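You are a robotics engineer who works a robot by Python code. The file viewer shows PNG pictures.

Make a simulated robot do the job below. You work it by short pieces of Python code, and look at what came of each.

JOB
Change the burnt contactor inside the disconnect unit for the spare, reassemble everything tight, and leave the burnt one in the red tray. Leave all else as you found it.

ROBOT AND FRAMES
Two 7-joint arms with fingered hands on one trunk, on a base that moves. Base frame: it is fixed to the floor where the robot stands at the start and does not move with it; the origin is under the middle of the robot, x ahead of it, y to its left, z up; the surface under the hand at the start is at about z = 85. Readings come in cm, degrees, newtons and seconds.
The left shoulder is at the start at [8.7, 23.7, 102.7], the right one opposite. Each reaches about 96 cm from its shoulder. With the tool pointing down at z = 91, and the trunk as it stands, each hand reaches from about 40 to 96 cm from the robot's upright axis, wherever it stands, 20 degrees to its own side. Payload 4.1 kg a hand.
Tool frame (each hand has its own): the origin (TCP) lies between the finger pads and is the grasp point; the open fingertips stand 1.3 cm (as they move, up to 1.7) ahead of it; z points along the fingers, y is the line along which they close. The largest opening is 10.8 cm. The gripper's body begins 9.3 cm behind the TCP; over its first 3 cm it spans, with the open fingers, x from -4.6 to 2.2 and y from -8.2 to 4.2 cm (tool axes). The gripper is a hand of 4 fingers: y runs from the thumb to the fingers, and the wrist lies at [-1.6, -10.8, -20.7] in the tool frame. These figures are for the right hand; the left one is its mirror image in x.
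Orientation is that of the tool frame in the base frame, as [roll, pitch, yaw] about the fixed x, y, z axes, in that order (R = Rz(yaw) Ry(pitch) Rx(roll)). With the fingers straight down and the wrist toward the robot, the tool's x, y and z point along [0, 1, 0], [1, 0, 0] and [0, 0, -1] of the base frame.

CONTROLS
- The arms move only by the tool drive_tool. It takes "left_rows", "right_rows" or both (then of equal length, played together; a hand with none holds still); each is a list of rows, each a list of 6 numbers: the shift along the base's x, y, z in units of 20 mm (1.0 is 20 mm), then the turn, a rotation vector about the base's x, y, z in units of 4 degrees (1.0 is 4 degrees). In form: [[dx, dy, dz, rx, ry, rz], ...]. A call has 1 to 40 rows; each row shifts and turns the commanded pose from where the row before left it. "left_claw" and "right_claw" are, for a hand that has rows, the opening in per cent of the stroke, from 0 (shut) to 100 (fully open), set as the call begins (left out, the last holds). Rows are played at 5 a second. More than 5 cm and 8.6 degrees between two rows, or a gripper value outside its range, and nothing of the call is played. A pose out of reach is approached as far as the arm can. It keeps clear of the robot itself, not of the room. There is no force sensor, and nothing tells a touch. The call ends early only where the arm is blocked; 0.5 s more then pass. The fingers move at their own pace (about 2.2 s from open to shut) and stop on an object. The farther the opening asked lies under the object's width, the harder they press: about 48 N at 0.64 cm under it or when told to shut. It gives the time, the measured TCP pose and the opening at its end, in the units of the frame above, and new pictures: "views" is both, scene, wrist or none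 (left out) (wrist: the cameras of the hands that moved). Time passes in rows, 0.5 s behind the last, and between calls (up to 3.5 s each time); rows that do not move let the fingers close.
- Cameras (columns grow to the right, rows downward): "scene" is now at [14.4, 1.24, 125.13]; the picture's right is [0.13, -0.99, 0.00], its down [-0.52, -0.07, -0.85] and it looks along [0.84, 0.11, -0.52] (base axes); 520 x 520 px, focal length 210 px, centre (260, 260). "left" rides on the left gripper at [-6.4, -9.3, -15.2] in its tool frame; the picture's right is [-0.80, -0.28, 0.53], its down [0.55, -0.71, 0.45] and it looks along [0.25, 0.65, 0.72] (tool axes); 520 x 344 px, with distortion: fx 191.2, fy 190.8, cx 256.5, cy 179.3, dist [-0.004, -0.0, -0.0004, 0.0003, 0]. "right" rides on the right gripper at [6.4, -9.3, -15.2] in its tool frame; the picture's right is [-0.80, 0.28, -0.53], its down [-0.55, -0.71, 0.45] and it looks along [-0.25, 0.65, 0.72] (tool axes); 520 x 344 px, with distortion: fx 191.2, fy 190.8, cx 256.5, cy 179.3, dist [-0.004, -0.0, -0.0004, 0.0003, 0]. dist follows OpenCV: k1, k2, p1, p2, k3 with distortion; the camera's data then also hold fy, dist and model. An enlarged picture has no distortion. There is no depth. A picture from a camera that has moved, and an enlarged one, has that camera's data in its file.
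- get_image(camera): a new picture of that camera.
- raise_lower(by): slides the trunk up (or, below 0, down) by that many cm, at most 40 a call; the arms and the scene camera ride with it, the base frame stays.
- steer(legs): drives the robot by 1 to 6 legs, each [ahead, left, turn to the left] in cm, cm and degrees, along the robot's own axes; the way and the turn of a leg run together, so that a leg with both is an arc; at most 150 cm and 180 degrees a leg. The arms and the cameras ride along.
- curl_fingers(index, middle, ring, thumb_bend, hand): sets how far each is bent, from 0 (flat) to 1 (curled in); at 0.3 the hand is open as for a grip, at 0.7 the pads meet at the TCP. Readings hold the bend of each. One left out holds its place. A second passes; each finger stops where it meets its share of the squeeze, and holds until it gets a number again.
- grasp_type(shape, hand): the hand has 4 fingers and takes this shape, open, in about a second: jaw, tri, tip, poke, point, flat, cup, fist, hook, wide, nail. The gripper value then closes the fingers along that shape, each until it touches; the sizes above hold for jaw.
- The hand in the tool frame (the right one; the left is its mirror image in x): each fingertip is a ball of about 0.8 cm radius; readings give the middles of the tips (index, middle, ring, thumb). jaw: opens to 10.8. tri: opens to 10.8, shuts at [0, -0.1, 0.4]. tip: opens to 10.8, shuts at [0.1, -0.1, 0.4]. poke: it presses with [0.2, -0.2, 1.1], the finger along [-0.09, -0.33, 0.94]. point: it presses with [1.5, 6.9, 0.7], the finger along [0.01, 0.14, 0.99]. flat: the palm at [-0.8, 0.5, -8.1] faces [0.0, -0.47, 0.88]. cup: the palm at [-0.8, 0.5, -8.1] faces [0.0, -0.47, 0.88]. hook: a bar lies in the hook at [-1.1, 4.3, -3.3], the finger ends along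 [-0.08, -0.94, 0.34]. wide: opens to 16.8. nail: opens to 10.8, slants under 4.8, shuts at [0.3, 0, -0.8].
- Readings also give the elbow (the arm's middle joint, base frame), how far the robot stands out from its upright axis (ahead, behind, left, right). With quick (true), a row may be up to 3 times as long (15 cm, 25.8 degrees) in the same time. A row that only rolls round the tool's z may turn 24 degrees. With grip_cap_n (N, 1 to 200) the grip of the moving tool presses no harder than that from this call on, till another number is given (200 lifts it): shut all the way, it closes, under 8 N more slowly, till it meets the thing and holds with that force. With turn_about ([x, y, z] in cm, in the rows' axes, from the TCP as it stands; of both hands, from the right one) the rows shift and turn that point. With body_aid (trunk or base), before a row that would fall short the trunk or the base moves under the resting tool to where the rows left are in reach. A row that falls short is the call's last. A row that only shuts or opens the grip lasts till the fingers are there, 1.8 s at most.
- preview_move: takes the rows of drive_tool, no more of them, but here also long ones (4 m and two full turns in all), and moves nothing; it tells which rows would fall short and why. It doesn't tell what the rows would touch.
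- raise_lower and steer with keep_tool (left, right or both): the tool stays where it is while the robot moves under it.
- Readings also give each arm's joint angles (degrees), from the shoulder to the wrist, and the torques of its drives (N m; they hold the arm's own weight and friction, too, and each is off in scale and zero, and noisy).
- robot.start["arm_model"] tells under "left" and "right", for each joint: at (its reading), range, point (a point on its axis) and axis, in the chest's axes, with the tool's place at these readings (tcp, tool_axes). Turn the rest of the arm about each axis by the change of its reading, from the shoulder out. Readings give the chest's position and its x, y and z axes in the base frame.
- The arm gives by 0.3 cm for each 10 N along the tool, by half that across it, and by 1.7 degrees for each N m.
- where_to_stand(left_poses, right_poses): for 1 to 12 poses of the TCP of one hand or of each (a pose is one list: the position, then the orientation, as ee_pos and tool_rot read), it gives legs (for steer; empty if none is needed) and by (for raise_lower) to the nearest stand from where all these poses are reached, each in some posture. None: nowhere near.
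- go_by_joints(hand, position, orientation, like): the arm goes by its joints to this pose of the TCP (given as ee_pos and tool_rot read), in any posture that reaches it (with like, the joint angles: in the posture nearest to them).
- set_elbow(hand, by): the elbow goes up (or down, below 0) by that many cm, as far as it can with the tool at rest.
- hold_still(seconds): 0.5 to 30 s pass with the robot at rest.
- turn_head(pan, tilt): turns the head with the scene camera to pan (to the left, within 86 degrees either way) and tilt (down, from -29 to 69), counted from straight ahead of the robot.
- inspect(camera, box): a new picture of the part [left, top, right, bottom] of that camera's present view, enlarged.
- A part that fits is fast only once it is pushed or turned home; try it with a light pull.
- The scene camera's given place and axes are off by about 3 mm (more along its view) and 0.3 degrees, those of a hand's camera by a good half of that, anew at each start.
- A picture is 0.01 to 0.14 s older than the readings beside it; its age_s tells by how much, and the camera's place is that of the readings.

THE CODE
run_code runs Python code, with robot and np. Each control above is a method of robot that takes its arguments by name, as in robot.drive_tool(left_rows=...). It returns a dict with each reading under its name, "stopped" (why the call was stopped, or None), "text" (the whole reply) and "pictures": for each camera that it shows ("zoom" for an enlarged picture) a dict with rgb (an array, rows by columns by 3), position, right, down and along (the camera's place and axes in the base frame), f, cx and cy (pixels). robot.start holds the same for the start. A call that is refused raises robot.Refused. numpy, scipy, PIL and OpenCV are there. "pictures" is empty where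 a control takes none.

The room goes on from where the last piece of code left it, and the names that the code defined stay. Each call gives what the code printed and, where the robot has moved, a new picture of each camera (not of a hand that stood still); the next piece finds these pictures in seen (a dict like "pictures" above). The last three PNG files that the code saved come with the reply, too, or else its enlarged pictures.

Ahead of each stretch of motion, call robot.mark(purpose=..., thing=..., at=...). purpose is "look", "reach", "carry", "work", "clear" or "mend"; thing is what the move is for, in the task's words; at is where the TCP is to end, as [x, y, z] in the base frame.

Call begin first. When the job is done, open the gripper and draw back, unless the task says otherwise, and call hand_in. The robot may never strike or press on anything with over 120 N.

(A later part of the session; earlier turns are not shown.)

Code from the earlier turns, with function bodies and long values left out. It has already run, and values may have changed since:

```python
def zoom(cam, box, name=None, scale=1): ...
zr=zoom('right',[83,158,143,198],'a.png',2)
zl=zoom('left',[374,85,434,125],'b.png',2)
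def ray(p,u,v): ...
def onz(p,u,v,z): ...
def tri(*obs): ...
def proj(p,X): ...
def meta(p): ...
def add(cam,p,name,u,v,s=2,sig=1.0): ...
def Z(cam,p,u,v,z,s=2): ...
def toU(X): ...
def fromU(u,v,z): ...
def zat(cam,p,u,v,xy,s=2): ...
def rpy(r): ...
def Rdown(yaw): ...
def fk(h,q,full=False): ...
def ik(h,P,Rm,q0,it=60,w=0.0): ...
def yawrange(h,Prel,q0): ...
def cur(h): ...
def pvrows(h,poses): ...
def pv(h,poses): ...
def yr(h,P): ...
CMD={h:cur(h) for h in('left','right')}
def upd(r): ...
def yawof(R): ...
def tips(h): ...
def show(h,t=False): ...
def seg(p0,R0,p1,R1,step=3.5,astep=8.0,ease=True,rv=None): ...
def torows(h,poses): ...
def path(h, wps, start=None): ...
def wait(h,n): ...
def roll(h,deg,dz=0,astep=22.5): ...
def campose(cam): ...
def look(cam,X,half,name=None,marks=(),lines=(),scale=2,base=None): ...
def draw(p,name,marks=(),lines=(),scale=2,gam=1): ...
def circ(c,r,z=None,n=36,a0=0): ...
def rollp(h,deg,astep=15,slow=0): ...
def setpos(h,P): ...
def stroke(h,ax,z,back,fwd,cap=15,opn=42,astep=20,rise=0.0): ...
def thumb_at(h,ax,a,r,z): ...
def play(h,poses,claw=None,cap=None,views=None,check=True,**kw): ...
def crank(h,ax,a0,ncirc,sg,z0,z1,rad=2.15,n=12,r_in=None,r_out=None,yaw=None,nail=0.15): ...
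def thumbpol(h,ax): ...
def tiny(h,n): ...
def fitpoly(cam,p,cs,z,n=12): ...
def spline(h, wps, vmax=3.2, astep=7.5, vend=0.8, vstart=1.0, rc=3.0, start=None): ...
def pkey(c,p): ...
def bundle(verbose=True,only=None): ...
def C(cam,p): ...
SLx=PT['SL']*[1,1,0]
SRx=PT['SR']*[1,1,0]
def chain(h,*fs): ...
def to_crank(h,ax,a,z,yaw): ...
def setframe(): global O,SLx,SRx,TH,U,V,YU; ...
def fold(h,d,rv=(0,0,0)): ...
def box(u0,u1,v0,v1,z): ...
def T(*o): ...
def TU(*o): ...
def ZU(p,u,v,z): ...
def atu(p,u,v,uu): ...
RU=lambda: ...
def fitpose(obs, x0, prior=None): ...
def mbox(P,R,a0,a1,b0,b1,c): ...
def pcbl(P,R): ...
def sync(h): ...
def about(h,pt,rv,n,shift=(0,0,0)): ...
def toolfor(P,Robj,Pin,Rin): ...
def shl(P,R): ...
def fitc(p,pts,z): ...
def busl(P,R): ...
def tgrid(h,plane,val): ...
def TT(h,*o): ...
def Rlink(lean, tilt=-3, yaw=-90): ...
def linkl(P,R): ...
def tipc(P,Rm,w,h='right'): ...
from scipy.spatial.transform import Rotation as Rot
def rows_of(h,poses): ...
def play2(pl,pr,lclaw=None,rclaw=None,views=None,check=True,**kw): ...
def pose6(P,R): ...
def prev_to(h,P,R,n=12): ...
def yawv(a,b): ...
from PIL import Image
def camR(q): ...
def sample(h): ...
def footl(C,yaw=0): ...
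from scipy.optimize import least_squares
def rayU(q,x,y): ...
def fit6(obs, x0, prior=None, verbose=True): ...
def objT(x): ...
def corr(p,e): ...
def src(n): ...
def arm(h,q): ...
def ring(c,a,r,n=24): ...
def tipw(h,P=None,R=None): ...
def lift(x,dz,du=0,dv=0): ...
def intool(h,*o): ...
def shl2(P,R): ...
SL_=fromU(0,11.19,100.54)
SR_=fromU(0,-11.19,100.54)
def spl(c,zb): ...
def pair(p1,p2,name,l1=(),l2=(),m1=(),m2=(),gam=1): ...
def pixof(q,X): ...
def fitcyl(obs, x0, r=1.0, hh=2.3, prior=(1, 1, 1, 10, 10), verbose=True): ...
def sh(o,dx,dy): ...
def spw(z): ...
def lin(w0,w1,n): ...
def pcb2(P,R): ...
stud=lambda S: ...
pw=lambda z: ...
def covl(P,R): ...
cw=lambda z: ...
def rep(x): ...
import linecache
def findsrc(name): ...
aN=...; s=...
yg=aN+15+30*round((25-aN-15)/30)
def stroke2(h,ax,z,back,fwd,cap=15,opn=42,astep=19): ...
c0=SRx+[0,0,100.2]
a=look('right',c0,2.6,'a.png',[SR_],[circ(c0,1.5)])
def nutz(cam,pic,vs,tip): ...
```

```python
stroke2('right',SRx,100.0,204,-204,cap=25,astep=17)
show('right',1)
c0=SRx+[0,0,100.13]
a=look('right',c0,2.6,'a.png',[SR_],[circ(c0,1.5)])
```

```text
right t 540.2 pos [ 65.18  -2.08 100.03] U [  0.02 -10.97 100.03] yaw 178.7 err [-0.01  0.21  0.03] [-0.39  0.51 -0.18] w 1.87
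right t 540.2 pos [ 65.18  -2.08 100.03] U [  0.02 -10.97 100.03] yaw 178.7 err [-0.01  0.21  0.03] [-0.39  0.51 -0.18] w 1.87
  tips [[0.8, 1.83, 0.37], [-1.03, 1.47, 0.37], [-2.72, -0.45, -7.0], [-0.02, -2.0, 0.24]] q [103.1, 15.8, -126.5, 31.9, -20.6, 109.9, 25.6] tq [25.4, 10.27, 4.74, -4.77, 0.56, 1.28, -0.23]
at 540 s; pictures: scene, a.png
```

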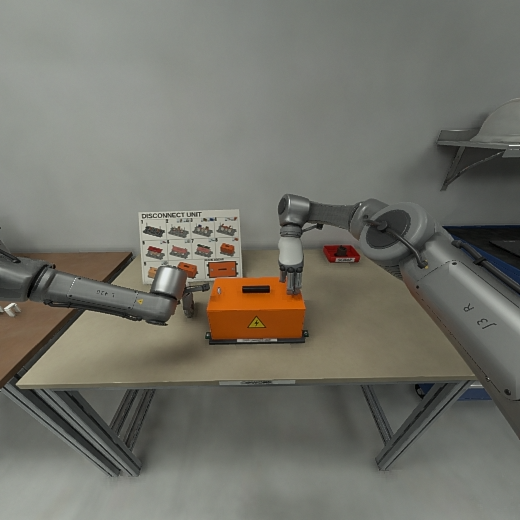

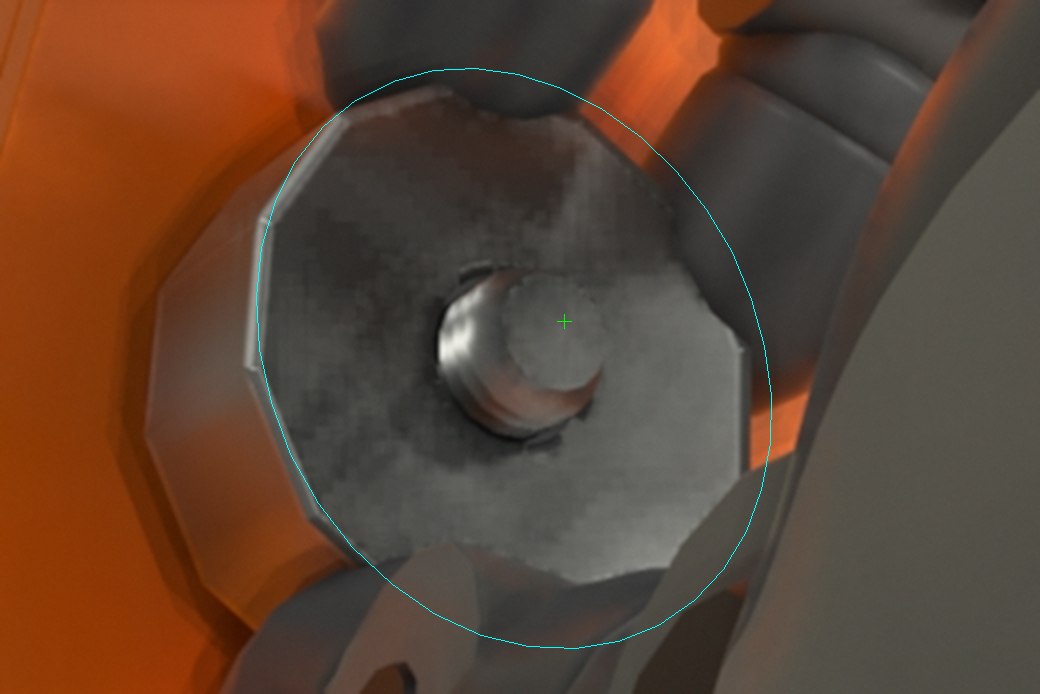

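```python
zt,an=nutz('right',a,[(451,86),(342,114),(260,215),(245,367),(313,516),(577,584),(749,347),(580,116)],(555,332))
src('add')
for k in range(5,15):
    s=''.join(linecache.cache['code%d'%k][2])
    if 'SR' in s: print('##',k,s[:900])
```

```text
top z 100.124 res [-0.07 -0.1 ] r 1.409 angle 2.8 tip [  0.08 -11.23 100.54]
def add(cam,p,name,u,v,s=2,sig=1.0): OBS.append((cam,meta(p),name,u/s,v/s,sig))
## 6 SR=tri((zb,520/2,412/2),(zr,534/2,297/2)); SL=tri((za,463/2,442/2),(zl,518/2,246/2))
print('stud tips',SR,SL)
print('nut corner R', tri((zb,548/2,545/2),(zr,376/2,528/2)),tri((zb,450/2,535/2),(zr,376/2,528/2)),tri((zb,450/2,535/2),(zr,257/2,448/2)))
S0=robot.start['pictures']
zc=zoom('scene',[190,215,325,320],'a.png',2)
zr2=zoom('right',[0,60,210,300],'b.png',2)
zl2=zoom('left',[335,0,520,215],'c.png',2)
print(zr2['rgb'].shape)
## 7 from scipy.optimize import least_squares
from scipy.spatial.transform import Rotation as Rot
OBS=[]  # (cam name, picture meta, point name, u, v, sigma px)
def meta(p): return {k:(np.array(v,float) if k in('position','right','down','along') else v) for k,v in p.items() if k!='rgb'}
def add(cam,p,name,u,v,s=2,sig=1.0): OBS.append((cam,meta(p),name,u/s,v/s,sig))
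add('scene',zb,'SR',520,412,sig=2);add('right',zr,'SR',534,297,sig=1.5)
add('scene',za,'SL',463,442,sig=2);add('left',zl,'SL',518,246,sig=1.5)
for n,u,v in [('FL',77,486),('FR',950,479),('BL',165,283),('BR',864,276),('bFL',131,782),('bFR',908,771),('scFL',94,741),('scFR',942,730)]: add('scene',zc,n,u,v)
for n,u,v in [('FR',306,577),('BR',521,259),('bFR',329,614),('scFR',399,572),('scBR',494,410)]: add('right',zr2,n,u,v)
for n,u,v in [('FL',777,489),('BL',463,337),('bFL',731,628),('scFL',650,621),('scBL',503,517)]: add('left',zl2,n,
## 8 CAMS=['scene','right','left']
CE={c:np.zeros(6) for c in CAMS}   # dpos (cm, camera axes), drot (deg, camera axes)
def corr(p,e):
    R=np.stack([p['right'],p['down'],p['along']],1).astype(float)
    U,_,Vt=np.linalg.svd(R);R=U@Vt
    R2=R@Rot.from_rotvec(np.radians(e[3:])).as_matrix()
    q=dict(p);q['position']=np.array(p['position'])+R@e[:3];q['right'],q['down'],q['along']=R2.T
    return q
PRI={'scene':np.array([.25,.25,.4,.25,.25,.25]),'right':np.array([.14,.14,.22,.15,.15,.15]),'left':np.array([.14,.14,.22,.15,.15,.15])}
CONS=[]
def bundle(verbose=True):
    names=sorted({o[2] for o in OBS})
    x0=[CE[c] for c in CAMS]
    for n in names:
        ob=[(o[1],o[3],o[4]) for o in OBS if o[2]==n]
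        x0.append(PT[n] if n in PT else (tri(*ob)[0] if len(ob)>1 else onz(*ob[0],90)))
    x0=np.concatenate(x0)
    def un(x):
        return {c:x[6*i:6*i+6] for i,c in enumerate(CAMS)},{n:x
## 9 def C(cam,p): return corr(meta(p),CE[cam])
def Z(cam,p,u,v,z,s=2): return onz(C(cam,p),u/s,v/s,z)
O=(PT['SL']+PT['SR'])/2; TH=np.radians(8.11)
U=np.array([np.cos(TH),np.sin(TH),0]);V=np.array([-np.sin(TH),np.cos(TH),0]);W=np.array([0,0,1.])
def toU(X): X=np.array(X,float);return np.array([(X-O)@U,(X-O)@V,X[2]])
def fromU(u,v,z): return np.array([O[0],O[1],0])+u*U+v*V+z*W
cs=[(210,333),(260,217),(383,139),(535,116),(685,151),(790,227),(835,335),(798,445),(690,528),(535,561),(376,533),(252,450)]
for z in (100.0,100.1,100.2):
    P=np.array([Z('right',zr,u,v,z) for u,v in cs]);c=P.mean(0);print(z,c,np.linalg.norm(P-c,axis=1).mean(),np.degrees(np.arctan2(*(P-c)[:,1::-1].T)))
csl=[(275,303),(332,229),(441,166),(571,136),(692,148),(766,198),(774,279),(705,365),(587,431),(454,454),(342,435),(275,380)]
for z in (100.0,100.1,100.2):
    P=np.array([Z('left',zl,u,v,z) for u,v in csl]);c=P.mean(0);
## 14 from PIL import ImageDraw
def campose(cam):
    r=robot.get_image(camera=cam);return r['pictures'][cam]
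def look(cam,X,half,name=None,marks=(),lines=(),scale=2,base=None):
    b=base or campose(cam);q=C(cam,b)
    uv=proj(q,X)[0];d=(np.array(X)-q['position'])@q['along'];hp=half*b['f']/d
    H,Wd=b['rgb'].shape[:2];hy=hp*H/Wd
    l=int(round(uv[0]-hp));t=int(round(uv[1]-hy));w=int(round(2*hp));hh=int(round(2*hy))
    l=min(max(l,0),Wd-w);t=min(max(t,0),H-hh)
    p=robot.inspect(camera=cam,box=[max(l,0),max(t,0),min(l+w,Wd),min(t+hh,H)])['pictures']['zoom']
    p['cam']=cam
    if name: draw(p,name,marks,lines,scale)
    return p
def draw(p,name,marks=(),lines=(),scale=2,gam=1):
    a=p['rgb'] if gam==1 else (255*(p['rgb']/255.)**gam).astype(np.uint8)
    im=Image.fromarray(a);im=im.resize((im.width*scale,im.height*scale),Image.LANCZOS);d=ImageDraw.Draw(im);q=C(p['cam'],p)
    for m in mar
at 540 s; pictures: none, as the robot has not moved
```

```python
y0=yawof(CMD['right'][1]);print(y0)
back=(17.8-y0)%360
stroke2('right',SRx,99.95,back,-70,cap=30,astep=9)
show('right',1)
c0=SRx+[0,0,100.1]
a=look('right',c0,2.6,'a.png',[SR_],[circ(c0,1.5)])
b=look('scene',c0,3,'b.png',[SR_],[circ(c0,1.5),circ(c0-[0,0,1.1],1.5)])
```

```text
178.8749423296982
right t 548.0 pos [65.   -2.48 99.85] U [ -0.21 -11.34  99.85] yaw -52.5 err [-0.19 -0.19 -0.1 ] [-0.34  0.12 -0.3 ] w 1.79
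right t 548.0 pos [65.   -2.48 99.85] U [ -0.21 -11.34  99.85] yaw -52.5 err [-0.19 -0.19 -0.1 ] [-0.34  0.12 -0.3 ] w 1.79
  tips [[1.17, 1.53, 0.44], [-0.77, 1.74, 0.48], [-2.76, -0.42, -7.14], [-0.1, -1.78, 0.15]] q [122.9, 23.2, -122.0, 78.5, -77.3, 74.4, -59.9] tq [22.53, 9.76, 6.27, -5.17, -0.41, 0.45, -0.2]
at 548 s; pictures: scene, right, a.png, b.png
```

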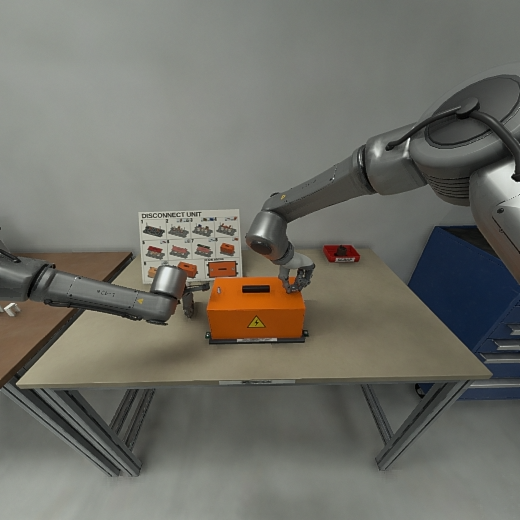

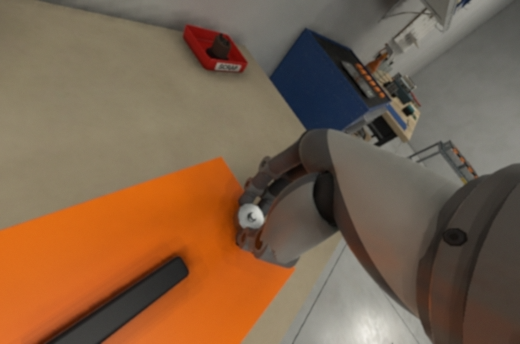

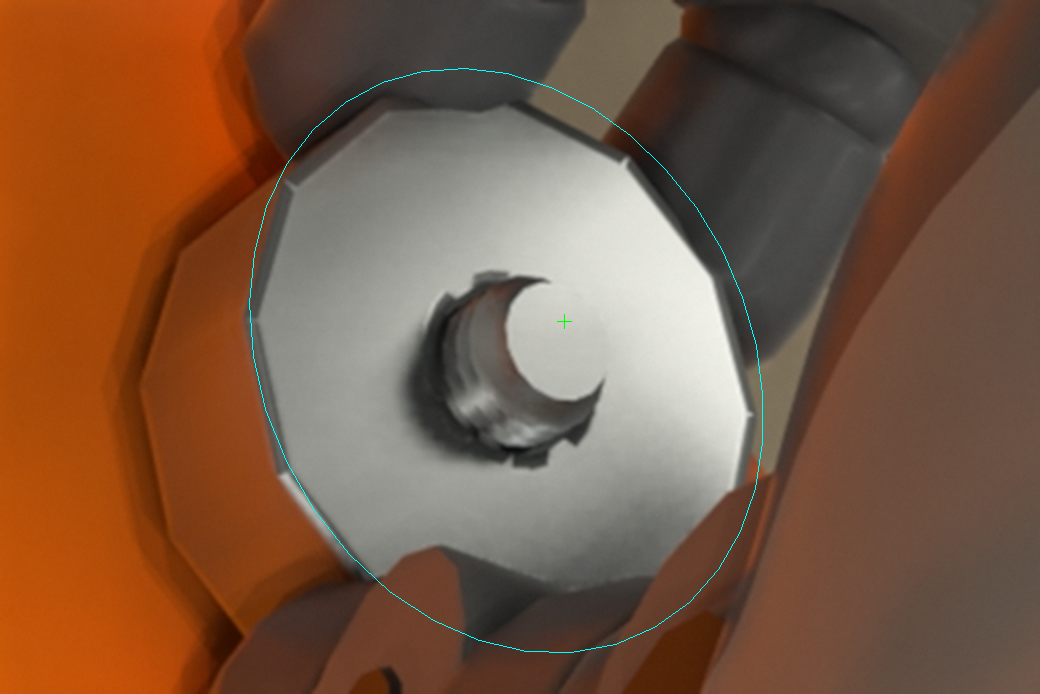

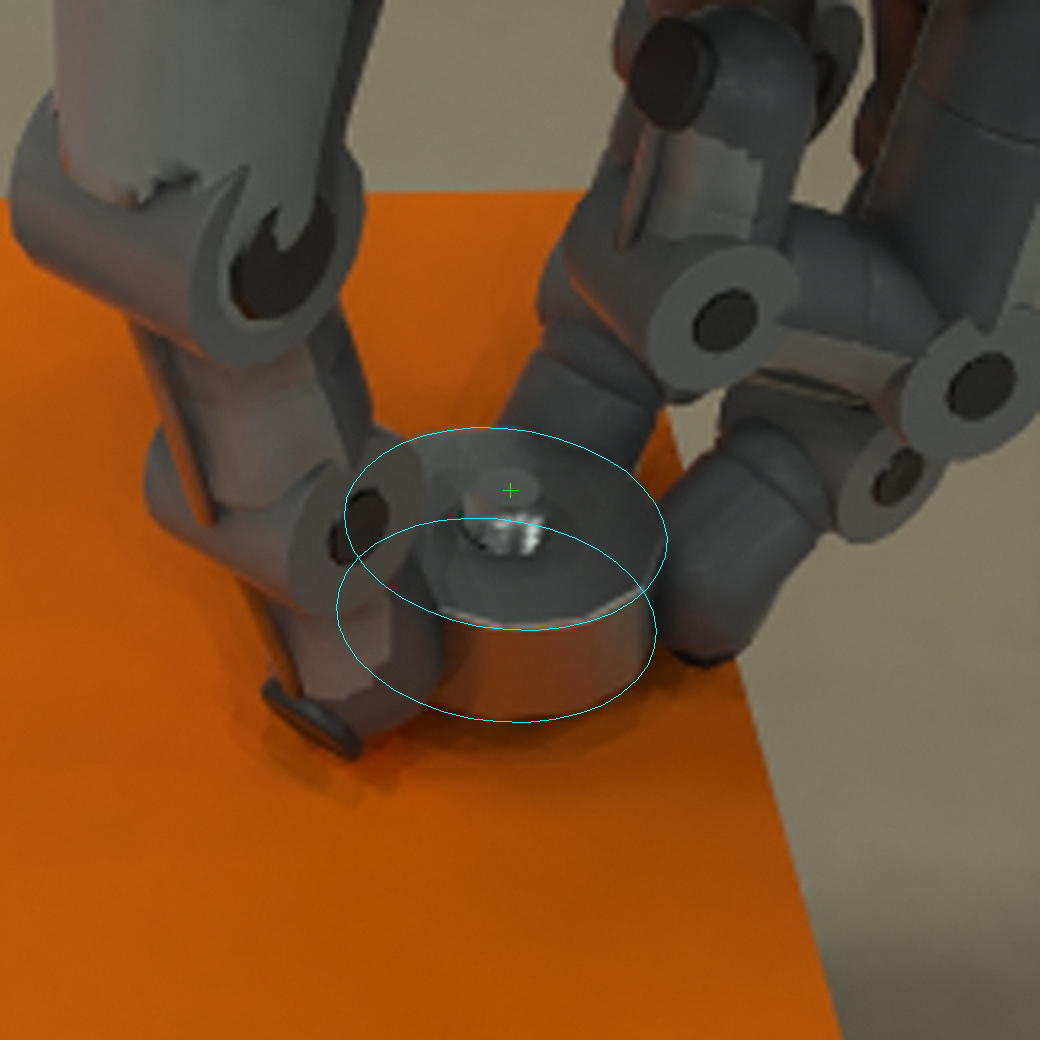

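```python
zt,an=nutz('right',a,[(382,98),(283,178),(246,319),(277,478),(754,414),(724,275),(631,154),(513,100)],(557,340))
print('followed would be',(2.8-70+15)%30-15)
```

```text
top z 100.101 res [-0.01 -0.  ] r 1.493 angle -1.3 tip [ -0.05 -11.09 100.54]
followed would be -7.200000000000003
at 548 s; pictures: none, as the robot has not moved
```

```python
p,R=CMD['right']
play('right',lin((p,R),(p,Rot.from_rotvec(np.radians([0,0,-40]))*R),6));show('right',1)
c0=SRx+[0,0,100.1]
a=look('right',c0,2.6,'a.png',[SR_],[circ(c0,1.5,None,12,-1.3)])
```

```text
right t 549.7 pos [65.12 -2.29 99.86] U [ -0.07 -11.17  99.86] yaw -92.2 err [-0.07  0.   -0.09] [-0.19  0.21  0.  ] w 1.82
  tips [[0.97, 1.78, 0.34], [-0.93, 1.71, 0.42], [-2.76, -0.42, -7.14], [-0.06, -1.89, 0.22]] q [117.9, 15.5, -125.0, 58.4, -59.7, 94.0, -40.9] tq [24.13, 10.56, 5.23, -5.7, -0.18, 0.71, -0.21]
at 550 s; pictures: scene, right, a.png
```

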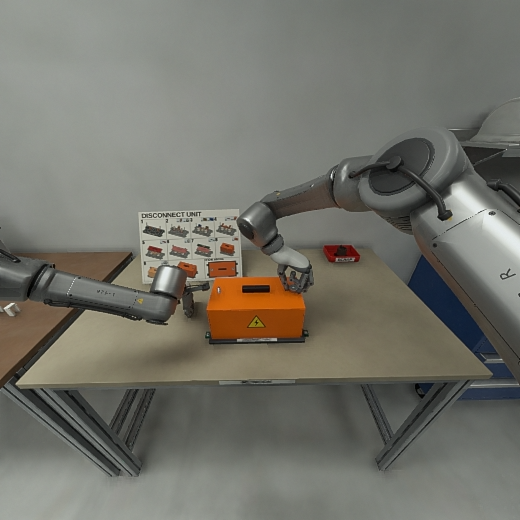

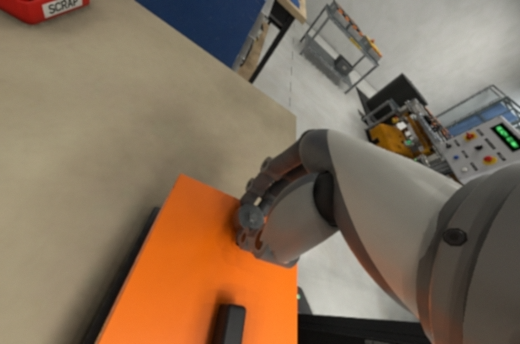

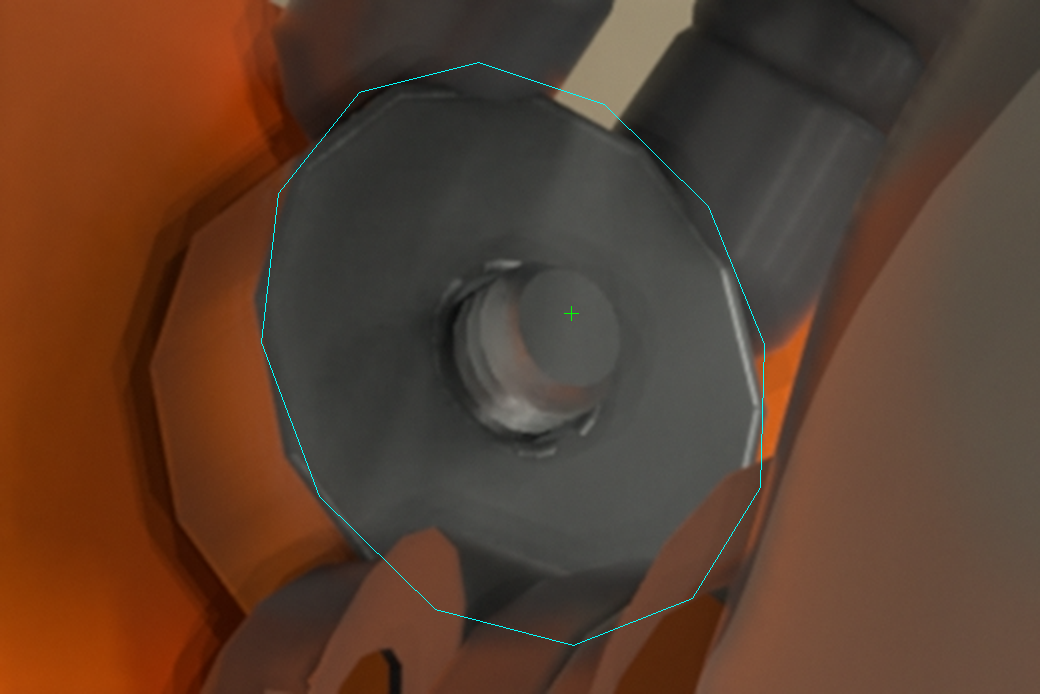

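```python
zt,an=nutz('right',a,[(396,89),(294,168),(254,301),(288,456),(759,407),(728,268),(638,146)],(569,327))
p,R=CMD['right']
play('right',lin((p,R),(p,Rot.from_rotvec(np.radians([0,0,-80]))*R),10));show('right',1)
a=look('right',c0,2.6,'a.png',[SR_],[circ(c0,1.5,None,12,an-80)])
```

```text
top z 100.070 res [ 0.01 -0.01] r 1.478 angle -11.9 tip [  0.   -11.12 100.54]
right t 552.2 pos [65.33 -2.45 99.98] U [  0.12 -11.35  99.98] yaw -171.9 err [ 0.14 -0.16  0.03] [-0.14  0.28  0.3 ] w 1.82
  tips [[1.07, 1.64, 0.31], [-1.04, 1.72, 0.33], [-2.76, -0.42, -7.14], [-0.06, -1.81, 0.25]] q [103.8, 13.9, -128.0, 30.2, -23.8, 112.5, 16.4] tq [28.36, 8.4, 6.29, -4.6, 2.02, 1.04, -0.06]
at 552 s; pictures: scene, right, a.png
```

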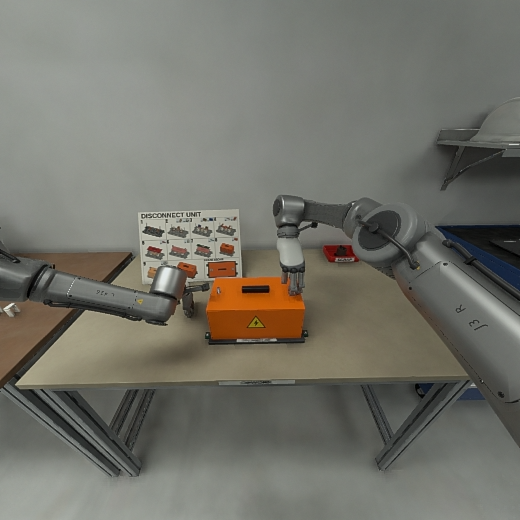

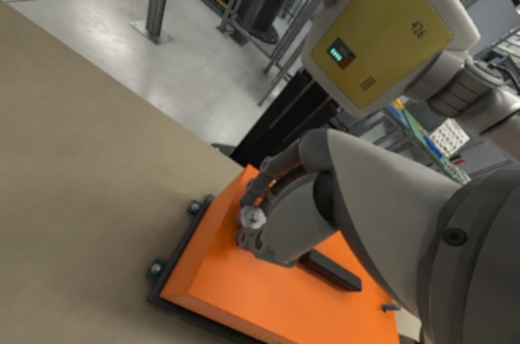

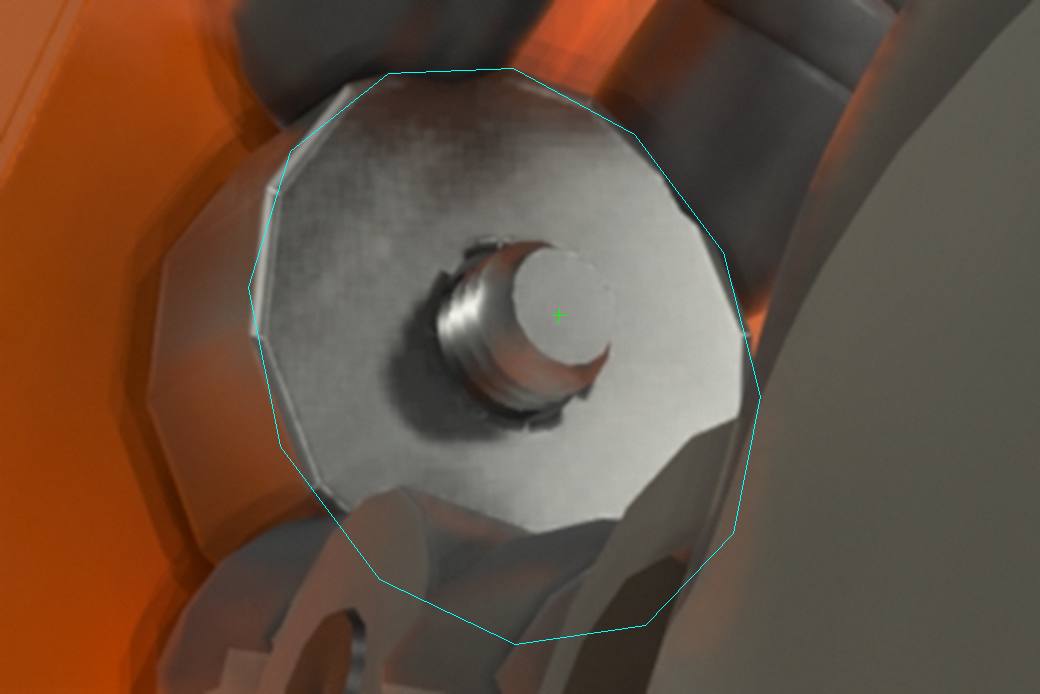

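```python
zt,an=nutz('right',a,[(347,86),(267,186),(251,335),(314,490),(750,335),(596,98),(535,533)],(565,305))
print('followed would be',(-11.9-80+15)%30-15)
p,R=CMD['right']
play('right',lin((p,R),(p,Rot.from_rotvec(np.radians([0,0,-20]))*R),4));show('right',1)
a=look('right',c0,2.6,'a.png',[SR_],[circ(c0,1.5,None,12,an)])
```

```text
top z 100.110 res [-0.08 -0.17] r 1.397 angle 11.1 tip [ -0.07 -11.18 100.54]
followed would be -1.9000000000000057
right t 553.5 pos [65.26 -2.12 99.97] U [  0.1  -11.02  99.97] yaw 168.2 err [0.07 0.17 0.02] [-0.29  0.06  0.4 ] w 1.8
  tips [[1.0, 1.78, 0.44], [-0.85, 1.69, 0.4], [-2.76, -0.42, -7.14], [-0.03, -1.93, 0.36]] q [102.9, 19.5, -124.0, 37.2, -18.2, 103.9, 35.9] tq [25.54, 9.96, 5.55, -5.09, 0.85, 1.29, 0.08]
at 553 s; pictures: scene, right, a.png
```

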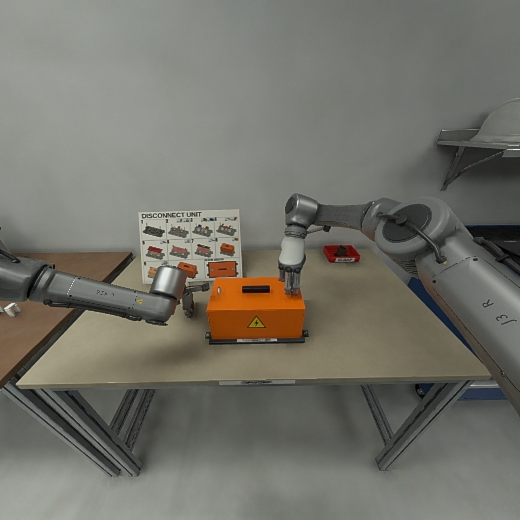

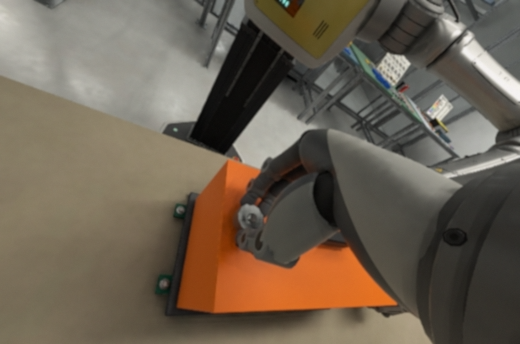

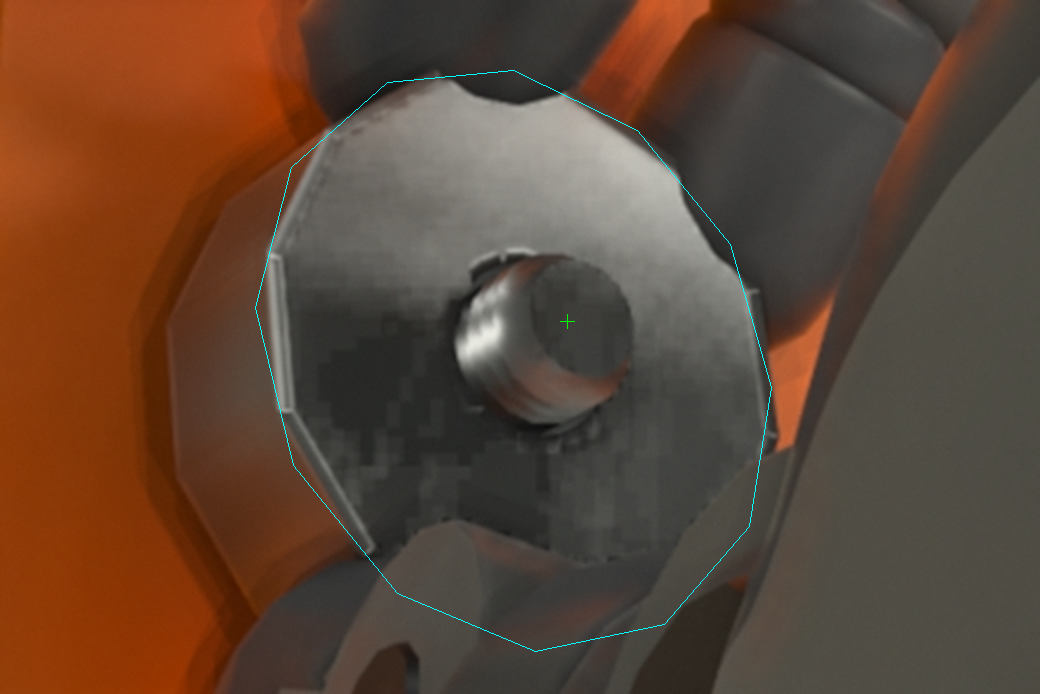

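```python
def nutfit(cam,pic,vs,tip,r=1.49):
    T=Z(cam,pic,*tip,100.54)[:2]
    def res(x):
        P=np.array([Z(cam,pic,u,v,x[0])[:2] for u,v in vs])-T-x[2:4]
        an=np.degrees(np.arctan2(P[:,1],P[:,0]));k=np.round((an-x[1])/30)
        M=r*np.stack([np.cos(np.radians(x[1]+30*k)),np.sin(np.radians(x[1]+30*k))],1)
        return np.r_[((P-M)/0.02).ravel(),x[2:4]/0.02]
    best=min((least_squares(res,[100.15,a0,0,0]) for a0 in (-10,0,10)),key=lambda s:s.cost)
    print('z %.3f angle %.1f off %s rms %.3f'%(best.x[0],(best.x[1]+15)%30-15,np.round(best.x[2:],2),0.02*np.sqrt(2*best.cost/len(best.fun))))
    return best.x[0],(best.x[1]+15)%30-15
zt,an=nutfit('right',a,[(436,72),(327,133),(270,254),(281,412),(370,554),(778,436),(758,290)],(582,317))
b=look('scene',c0,3,'b.png',[SR_],[circ(c0,1.5),circ(c0-[0,0,1.1],1.5)])
```

```text
z 100.060 angle 1.2 off [0.01 0.  ] rms 0.008
at 553 s; pictures: b.png
```

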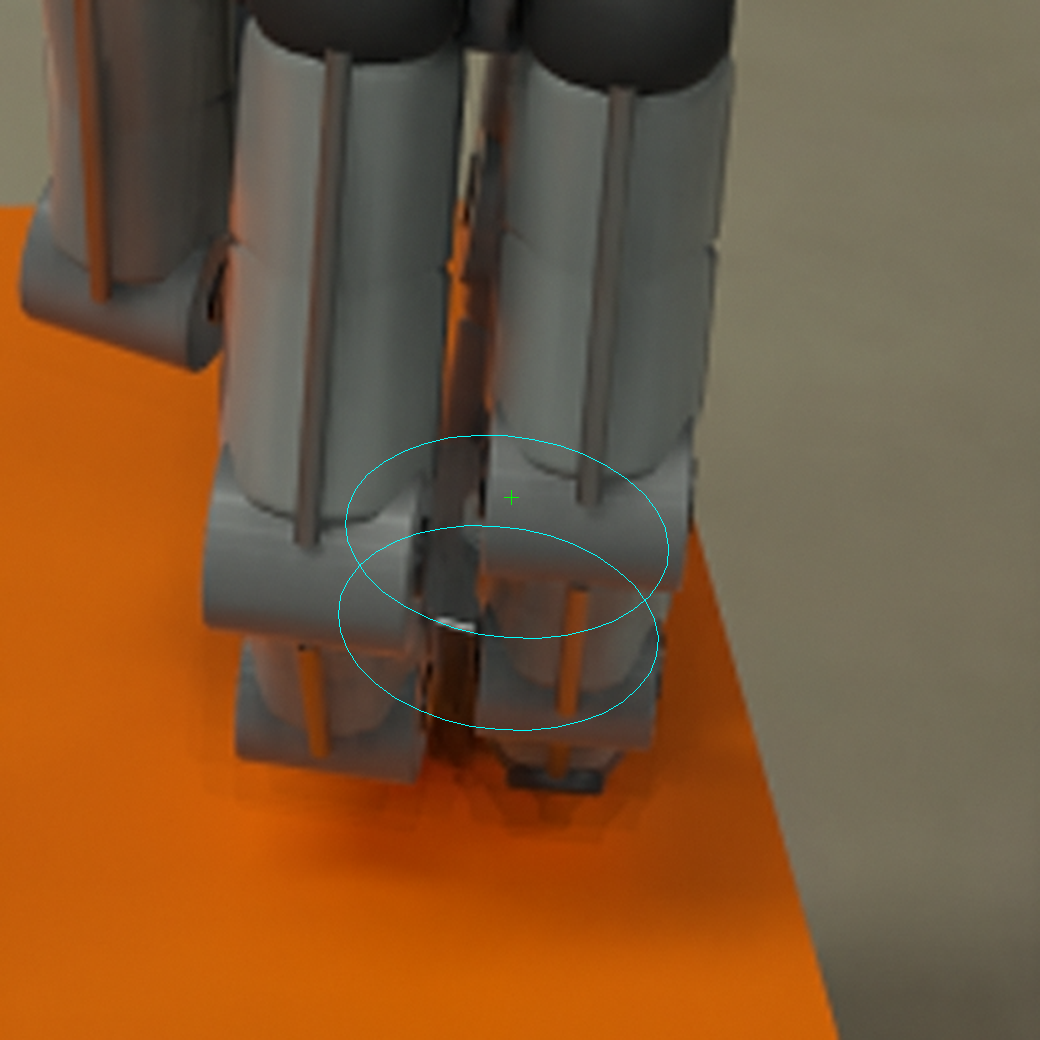

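```python
p,R=CMD['right']
play('right',lin((p,R),(p,Rot.from_rotvec(np.radians([0,0,-25]))*R),5),claw=0,cap=42);show('right',1)
a=look('right',c0,2.6,'a.png',[SR_],[circ(c0,1.5,None,12,an)])
```

```text
right t 555.0 pos [65.73 -1.45 99.92] U [  0.66 -10.42  99.92] yaw 142.3 err [ 0.54  0.84 -0.03] [ 0.74 -0.19 -0.5 ] w 1.23
  tips [[1.32, 1.77, 0.44], [-1.03, -0.56, -0.83], [-2.76, -0.42, -7.14], [-0.02, -1.56, 0.07]] q [104.4, 28.3, -122.8, 51.5, -10.3, 85.6, 56.9] tq [21.59, 12.04, 1.27, 1.79, -1.59, 7.29, 0.81]
at 555 s; pictures: scene, right, a.png
```

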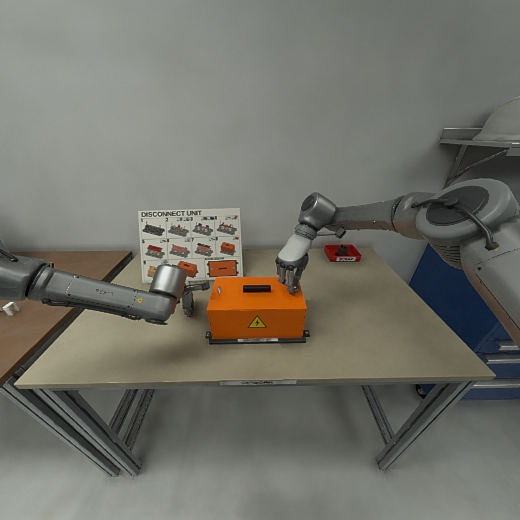

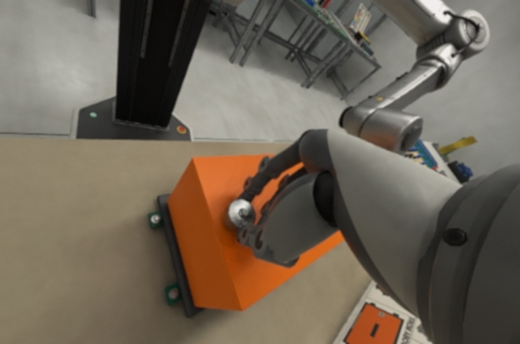

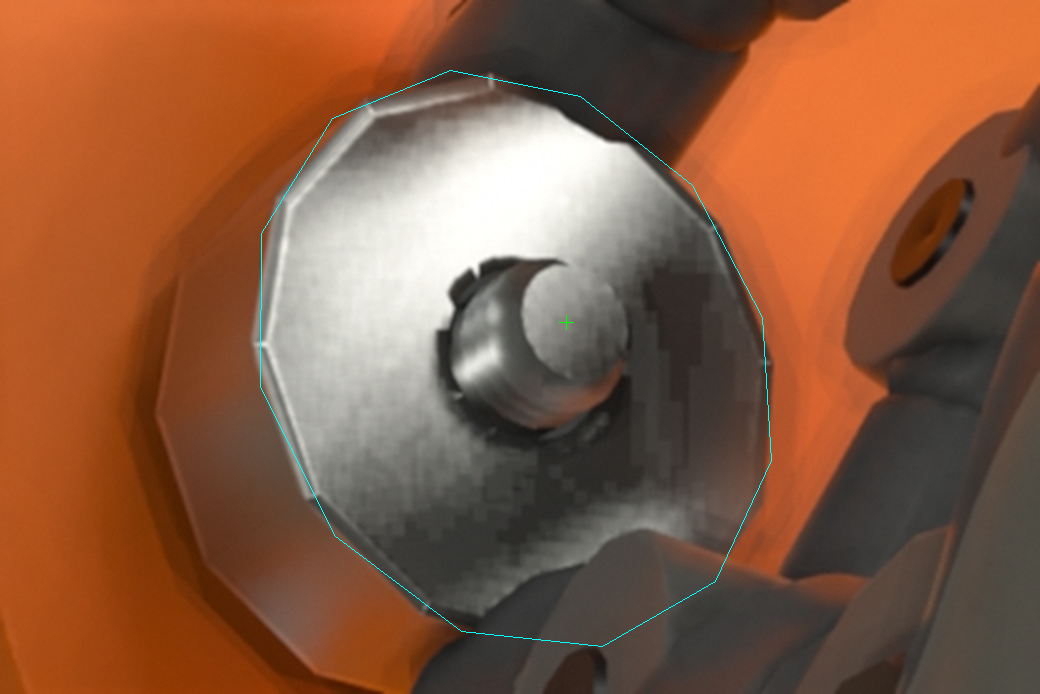

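```python
zt,an=nutfit('right',a,[(490,74),(366,104),(279,199),(254,344),(308,498),(424,611),(772,363),(716,224)],(574,319))
robot.mark(purpose='clear',thing='right thumb nut',at=list(map(float,fromU(-4,-32,108))))
p,R=CMD['right'];d=np.array([0.45,0.7,0])
play('right',[(p+d,R),(p+d+[0,0,0.3],R),(p+d+[0,0,1.2],R),(p+d+[0,0,2.8],R)],claw=55,cap=15);show('right',1)
a=look('right',c0,2.8,'a.png',[SR_],[circ(c0,1.5,None,12,an)])
b=look('scene',c0,3,'b.png',[SR_],[circ(c0,1.5),circ(c0-[0,0,1.1],1.5)])
l=look('left',cur('left')[0],3.2,'c.png')
```

```text
z 100.047 angle -7.5 off [0.01 0.  ] rms 0.007
right t 556.3 pos [ 65.83  -1.64 102.66] U [  0.73 -10.62 102.66] yaw 142.8 err [ 0.19 -0.05 -0.09] [ 0.12  0.16 -0.  ] w 4.13
  tips [[0.99, 3.2, 0.41], [-1.1, 2.62, 0.27], [-2.72, -0.62, -6.34], [-0.24, -3.1, 0.31]] q [105.7, 27.2, -122.6, 47.8, -9.9, 90.1, 57.9] tq [25.88, 6.87, 7.11, -4.74, 1.42, 0.8, -0.39]
at 557 s; pictures: scene, right, a.png, b.png, c.png
```

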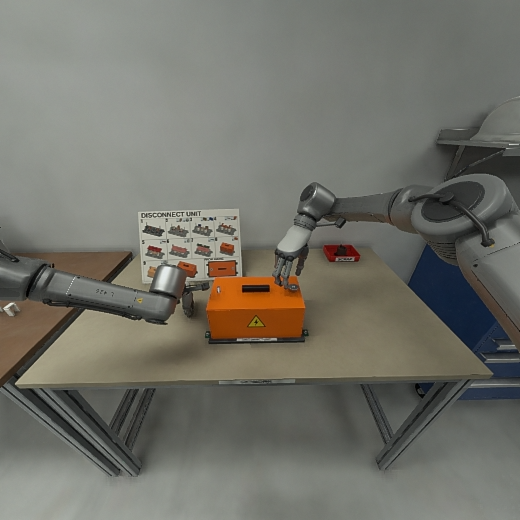

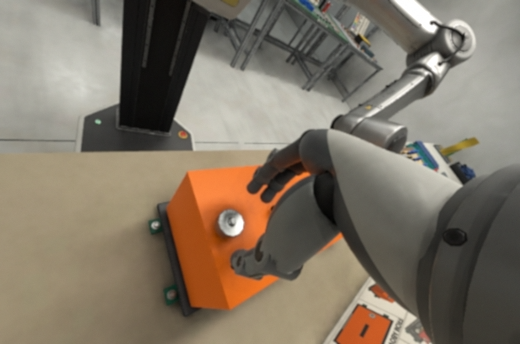

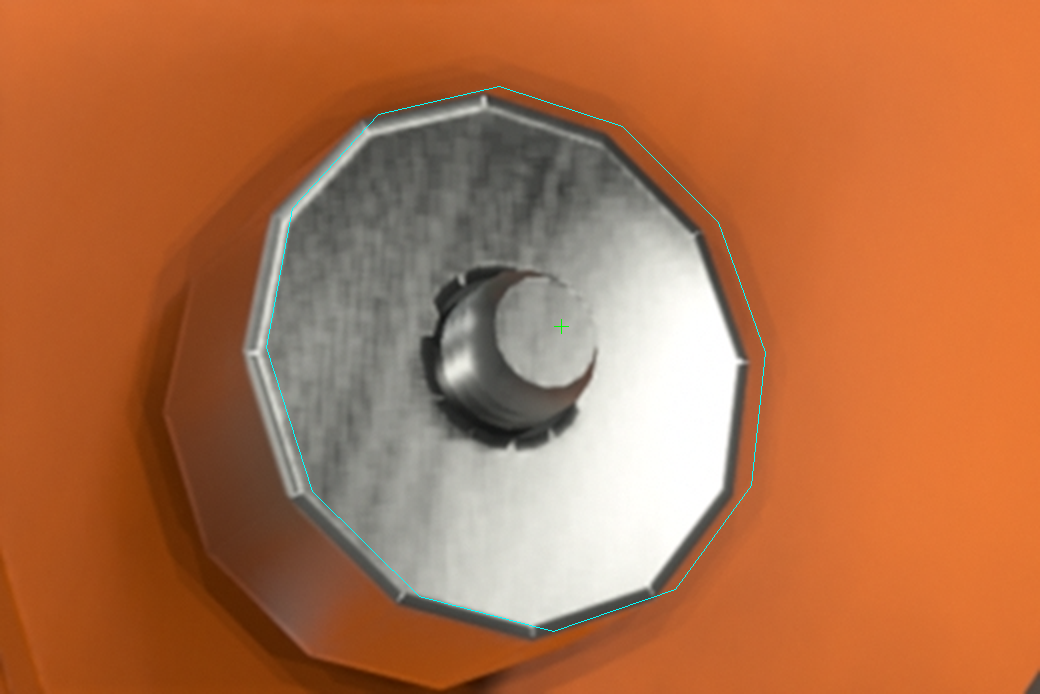

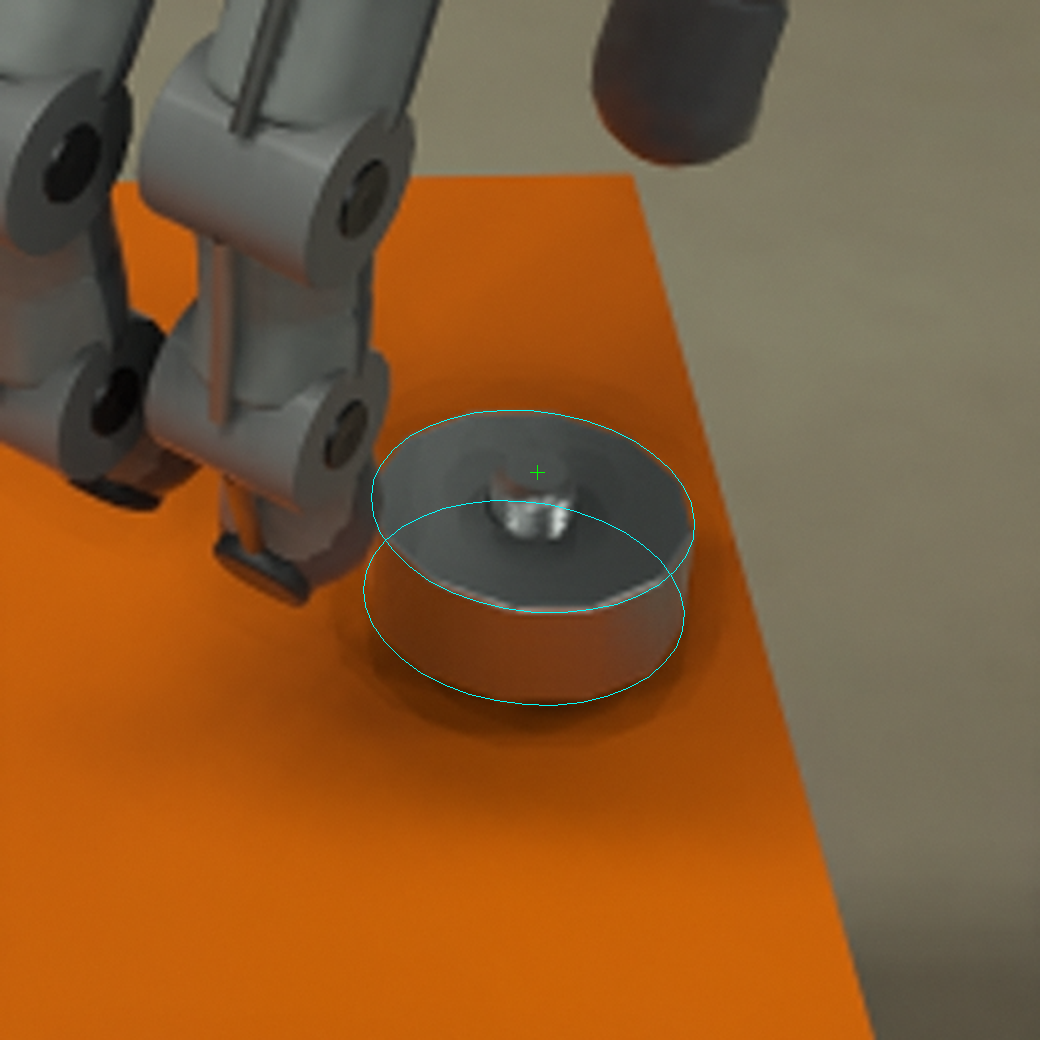

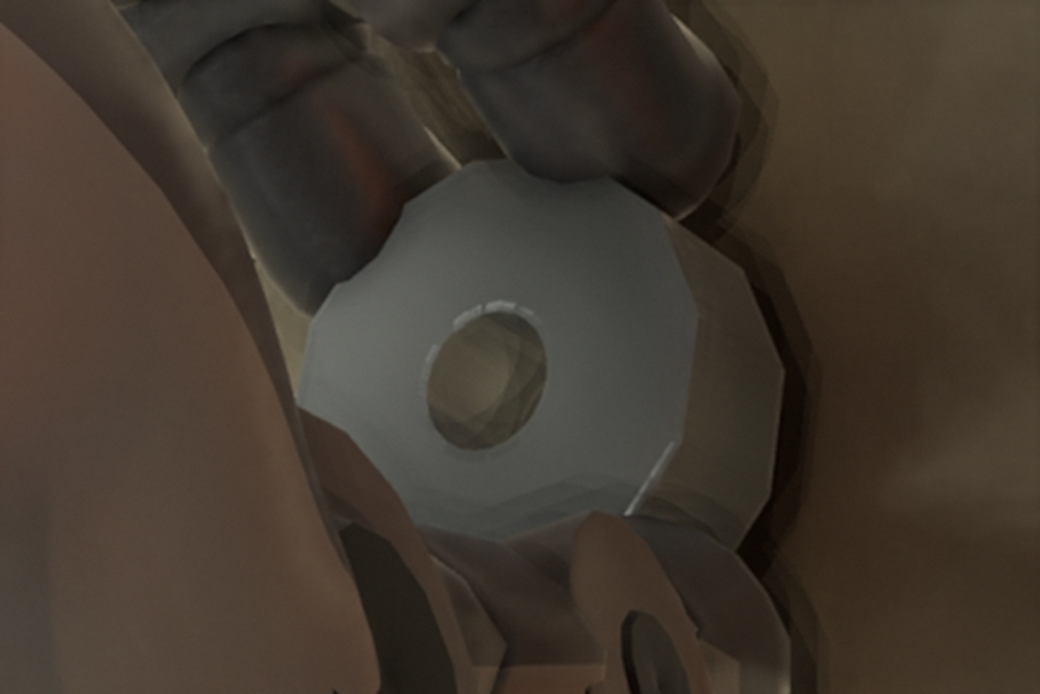

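```python
cs0=[(210,333),(260,217),(383,139),(535,116),(685,151),(790,227),(835,335),(798,445),(690,528),(535,561),(376,533),(252,450)]
csl0=[(275,303),(332,229),(441,166),(571,136),(692,148),(766,198),(774,279),(705,365),(587,431),(454,454),(342,435),(275,380)]
for cam,pic,vs,tip in (('right',zr,cs0,(534,297)),('left',zl,csl0,(518,246))):
    try:
        nutfit(cam,pic,vs,tip);nutz(cam,pic,vs,tip)
    except Exception as e: print(e)
vs=[(485,95),(363,122),(273,215),(244,352),(291,497),(400,601),(533,637),(655,598),(731,495),(748,362),(703,232),(607,134)]
nutfit('right',a,vs,(547,331));nutz('right',a,vs,(547,331))
im=Image.fromarray(zr['rgb']);im.resize((im.width*2,im.height*2),Image.LANCZOS).save('a.png')
```

```text
z 100.081 angle 8.0 off [ 0.   -0.01] rms 0.008
top z 100.075 res [ 0.01 -0.01] r 1.493 angle 8.0 tip [  0.01 -11.18 100.54]
z 100.092 angle 8.4 off [0.01 0.02] rms 0.012
top z 100.084 res [0.01 0.01] r 1.500 angle 8.4 tip [  0.01  11.17 100.54]
z 100.078 angle -8.0 off [ 0.   -0.01] rms 0.007
top z 100.066 res [-0. -0.] r 1.495 angle -8.0 tip [  0.   -11.28 100.54]
at 557 s; pictures: a.png
```

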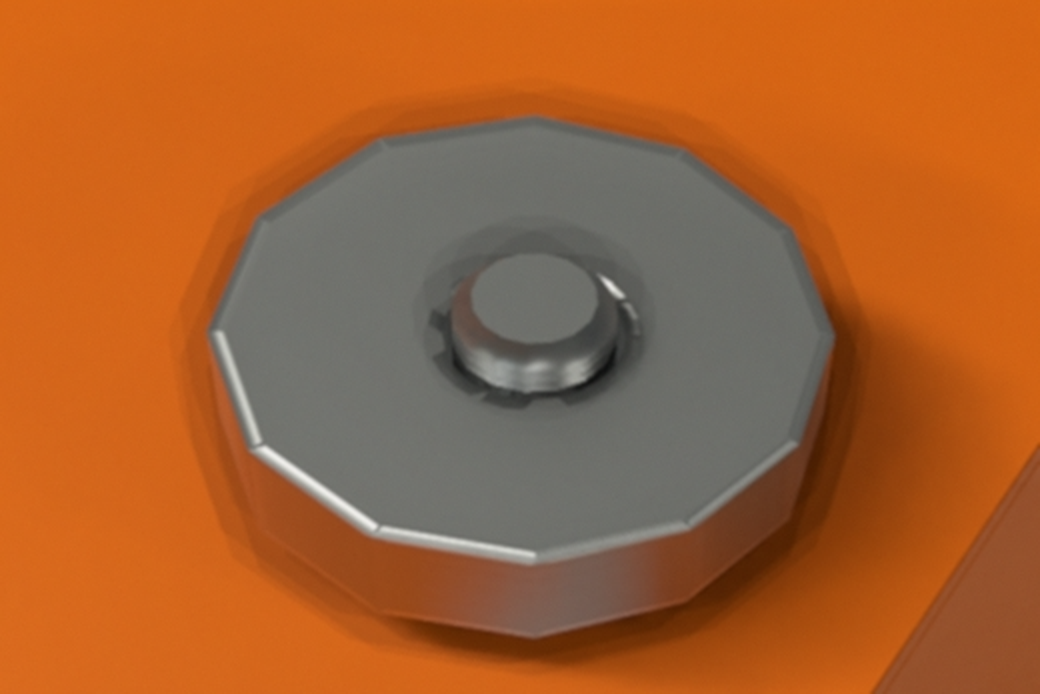

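```python
pL,RL=cur('left')
offL=RL.inv().apply(Z('left',l,487,381,86.78)-pL);print('nut in tool',offL)
R85=Rdown(85)
tgt=SLx+[0,0,102.5]-R85.apply([offL[0]*0.7,offL[1]*0.7,0])
pr=spline('right',[(fromU(0,-14,106),-205),(fromU(-2,-25,108),-100),(fromU(-4,-32,108),0)],vstart=1.2,astep=8.2)
pl=spline('left',[(CMD['left'][0]*[1,1,0]+[0,0,93],),(CMD['left'][0]*[1,1,0]+[0,0,104.2],55),(tgt+[0,0,1.4],85),(tgt,)],vstart=0.7,vend=0.5,rc=2.2)
print(len(pl),len(pr))
pl=wait('left',max(len(pr)-len(pl),0))+pl
t=robot.preview_move(left_rows=torows('left',pl),right_rows=torows('right',pr+[pr[-1]]*(len(pl)-len(pr))))['text'];print(t.split('\n')[0])
if 'short' not in t:
    robot.mark(purpose='carry',thing='left thumb nut',at=list(map(float,SLx+[0,0,100.4])))
    play2(pl,pr,rclaw=100);show('left',1);show('right')
    c0=SLx+[0,0,102.65]
    a=look('left',SLx+[0,0,101.5],3.6,'a.png',[SL_],[circ(c0,1.5),circ(c0,.47),circ(SLx,.4,98.48),circ(SLx,.4,99.5)])
    b=look('scene',SLx+[0,0,101.5],2.8,'b.png',[SL_],[circ(c0,1.5),circ(c0-[0,0,1.1],1.5),circ(SL_,.4)])
```

```text
nut in tool [ 0.17 -0.2  -0.25]
15 30
every row is in reach
left t 564.6 pos [ 62.12  19.72 102.39] U [  0.02  11.05 102.39] yaw 84.6 err [-0.09 -0.26 -0.11] [ 0.03  0.3  -0.4 ] w 1.9
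  tips [[-0.96, 1.33, 0.35], [0.89, 1.85, 0.44], [2.73, -0.38, -7.07], [0.07, -2.01, 0.28]] q [112.6, 48.6, -107.1, 111.1, 98.5, -97.1, 161.0] tq [22.08, 5.32, 7.37, -3.82, -1.17, -0.84, 0.1]
right t 564.6 pos [ 64.1  -23.48 108.06] U [ -4.02 -32.01 108.06] yaw -0.3 err [-0.02 -0.01  0.06] [-0.3  0.1 -0.3] w 10.37
at 565 s; pictures: scene, right, left, a.png, b.png
```

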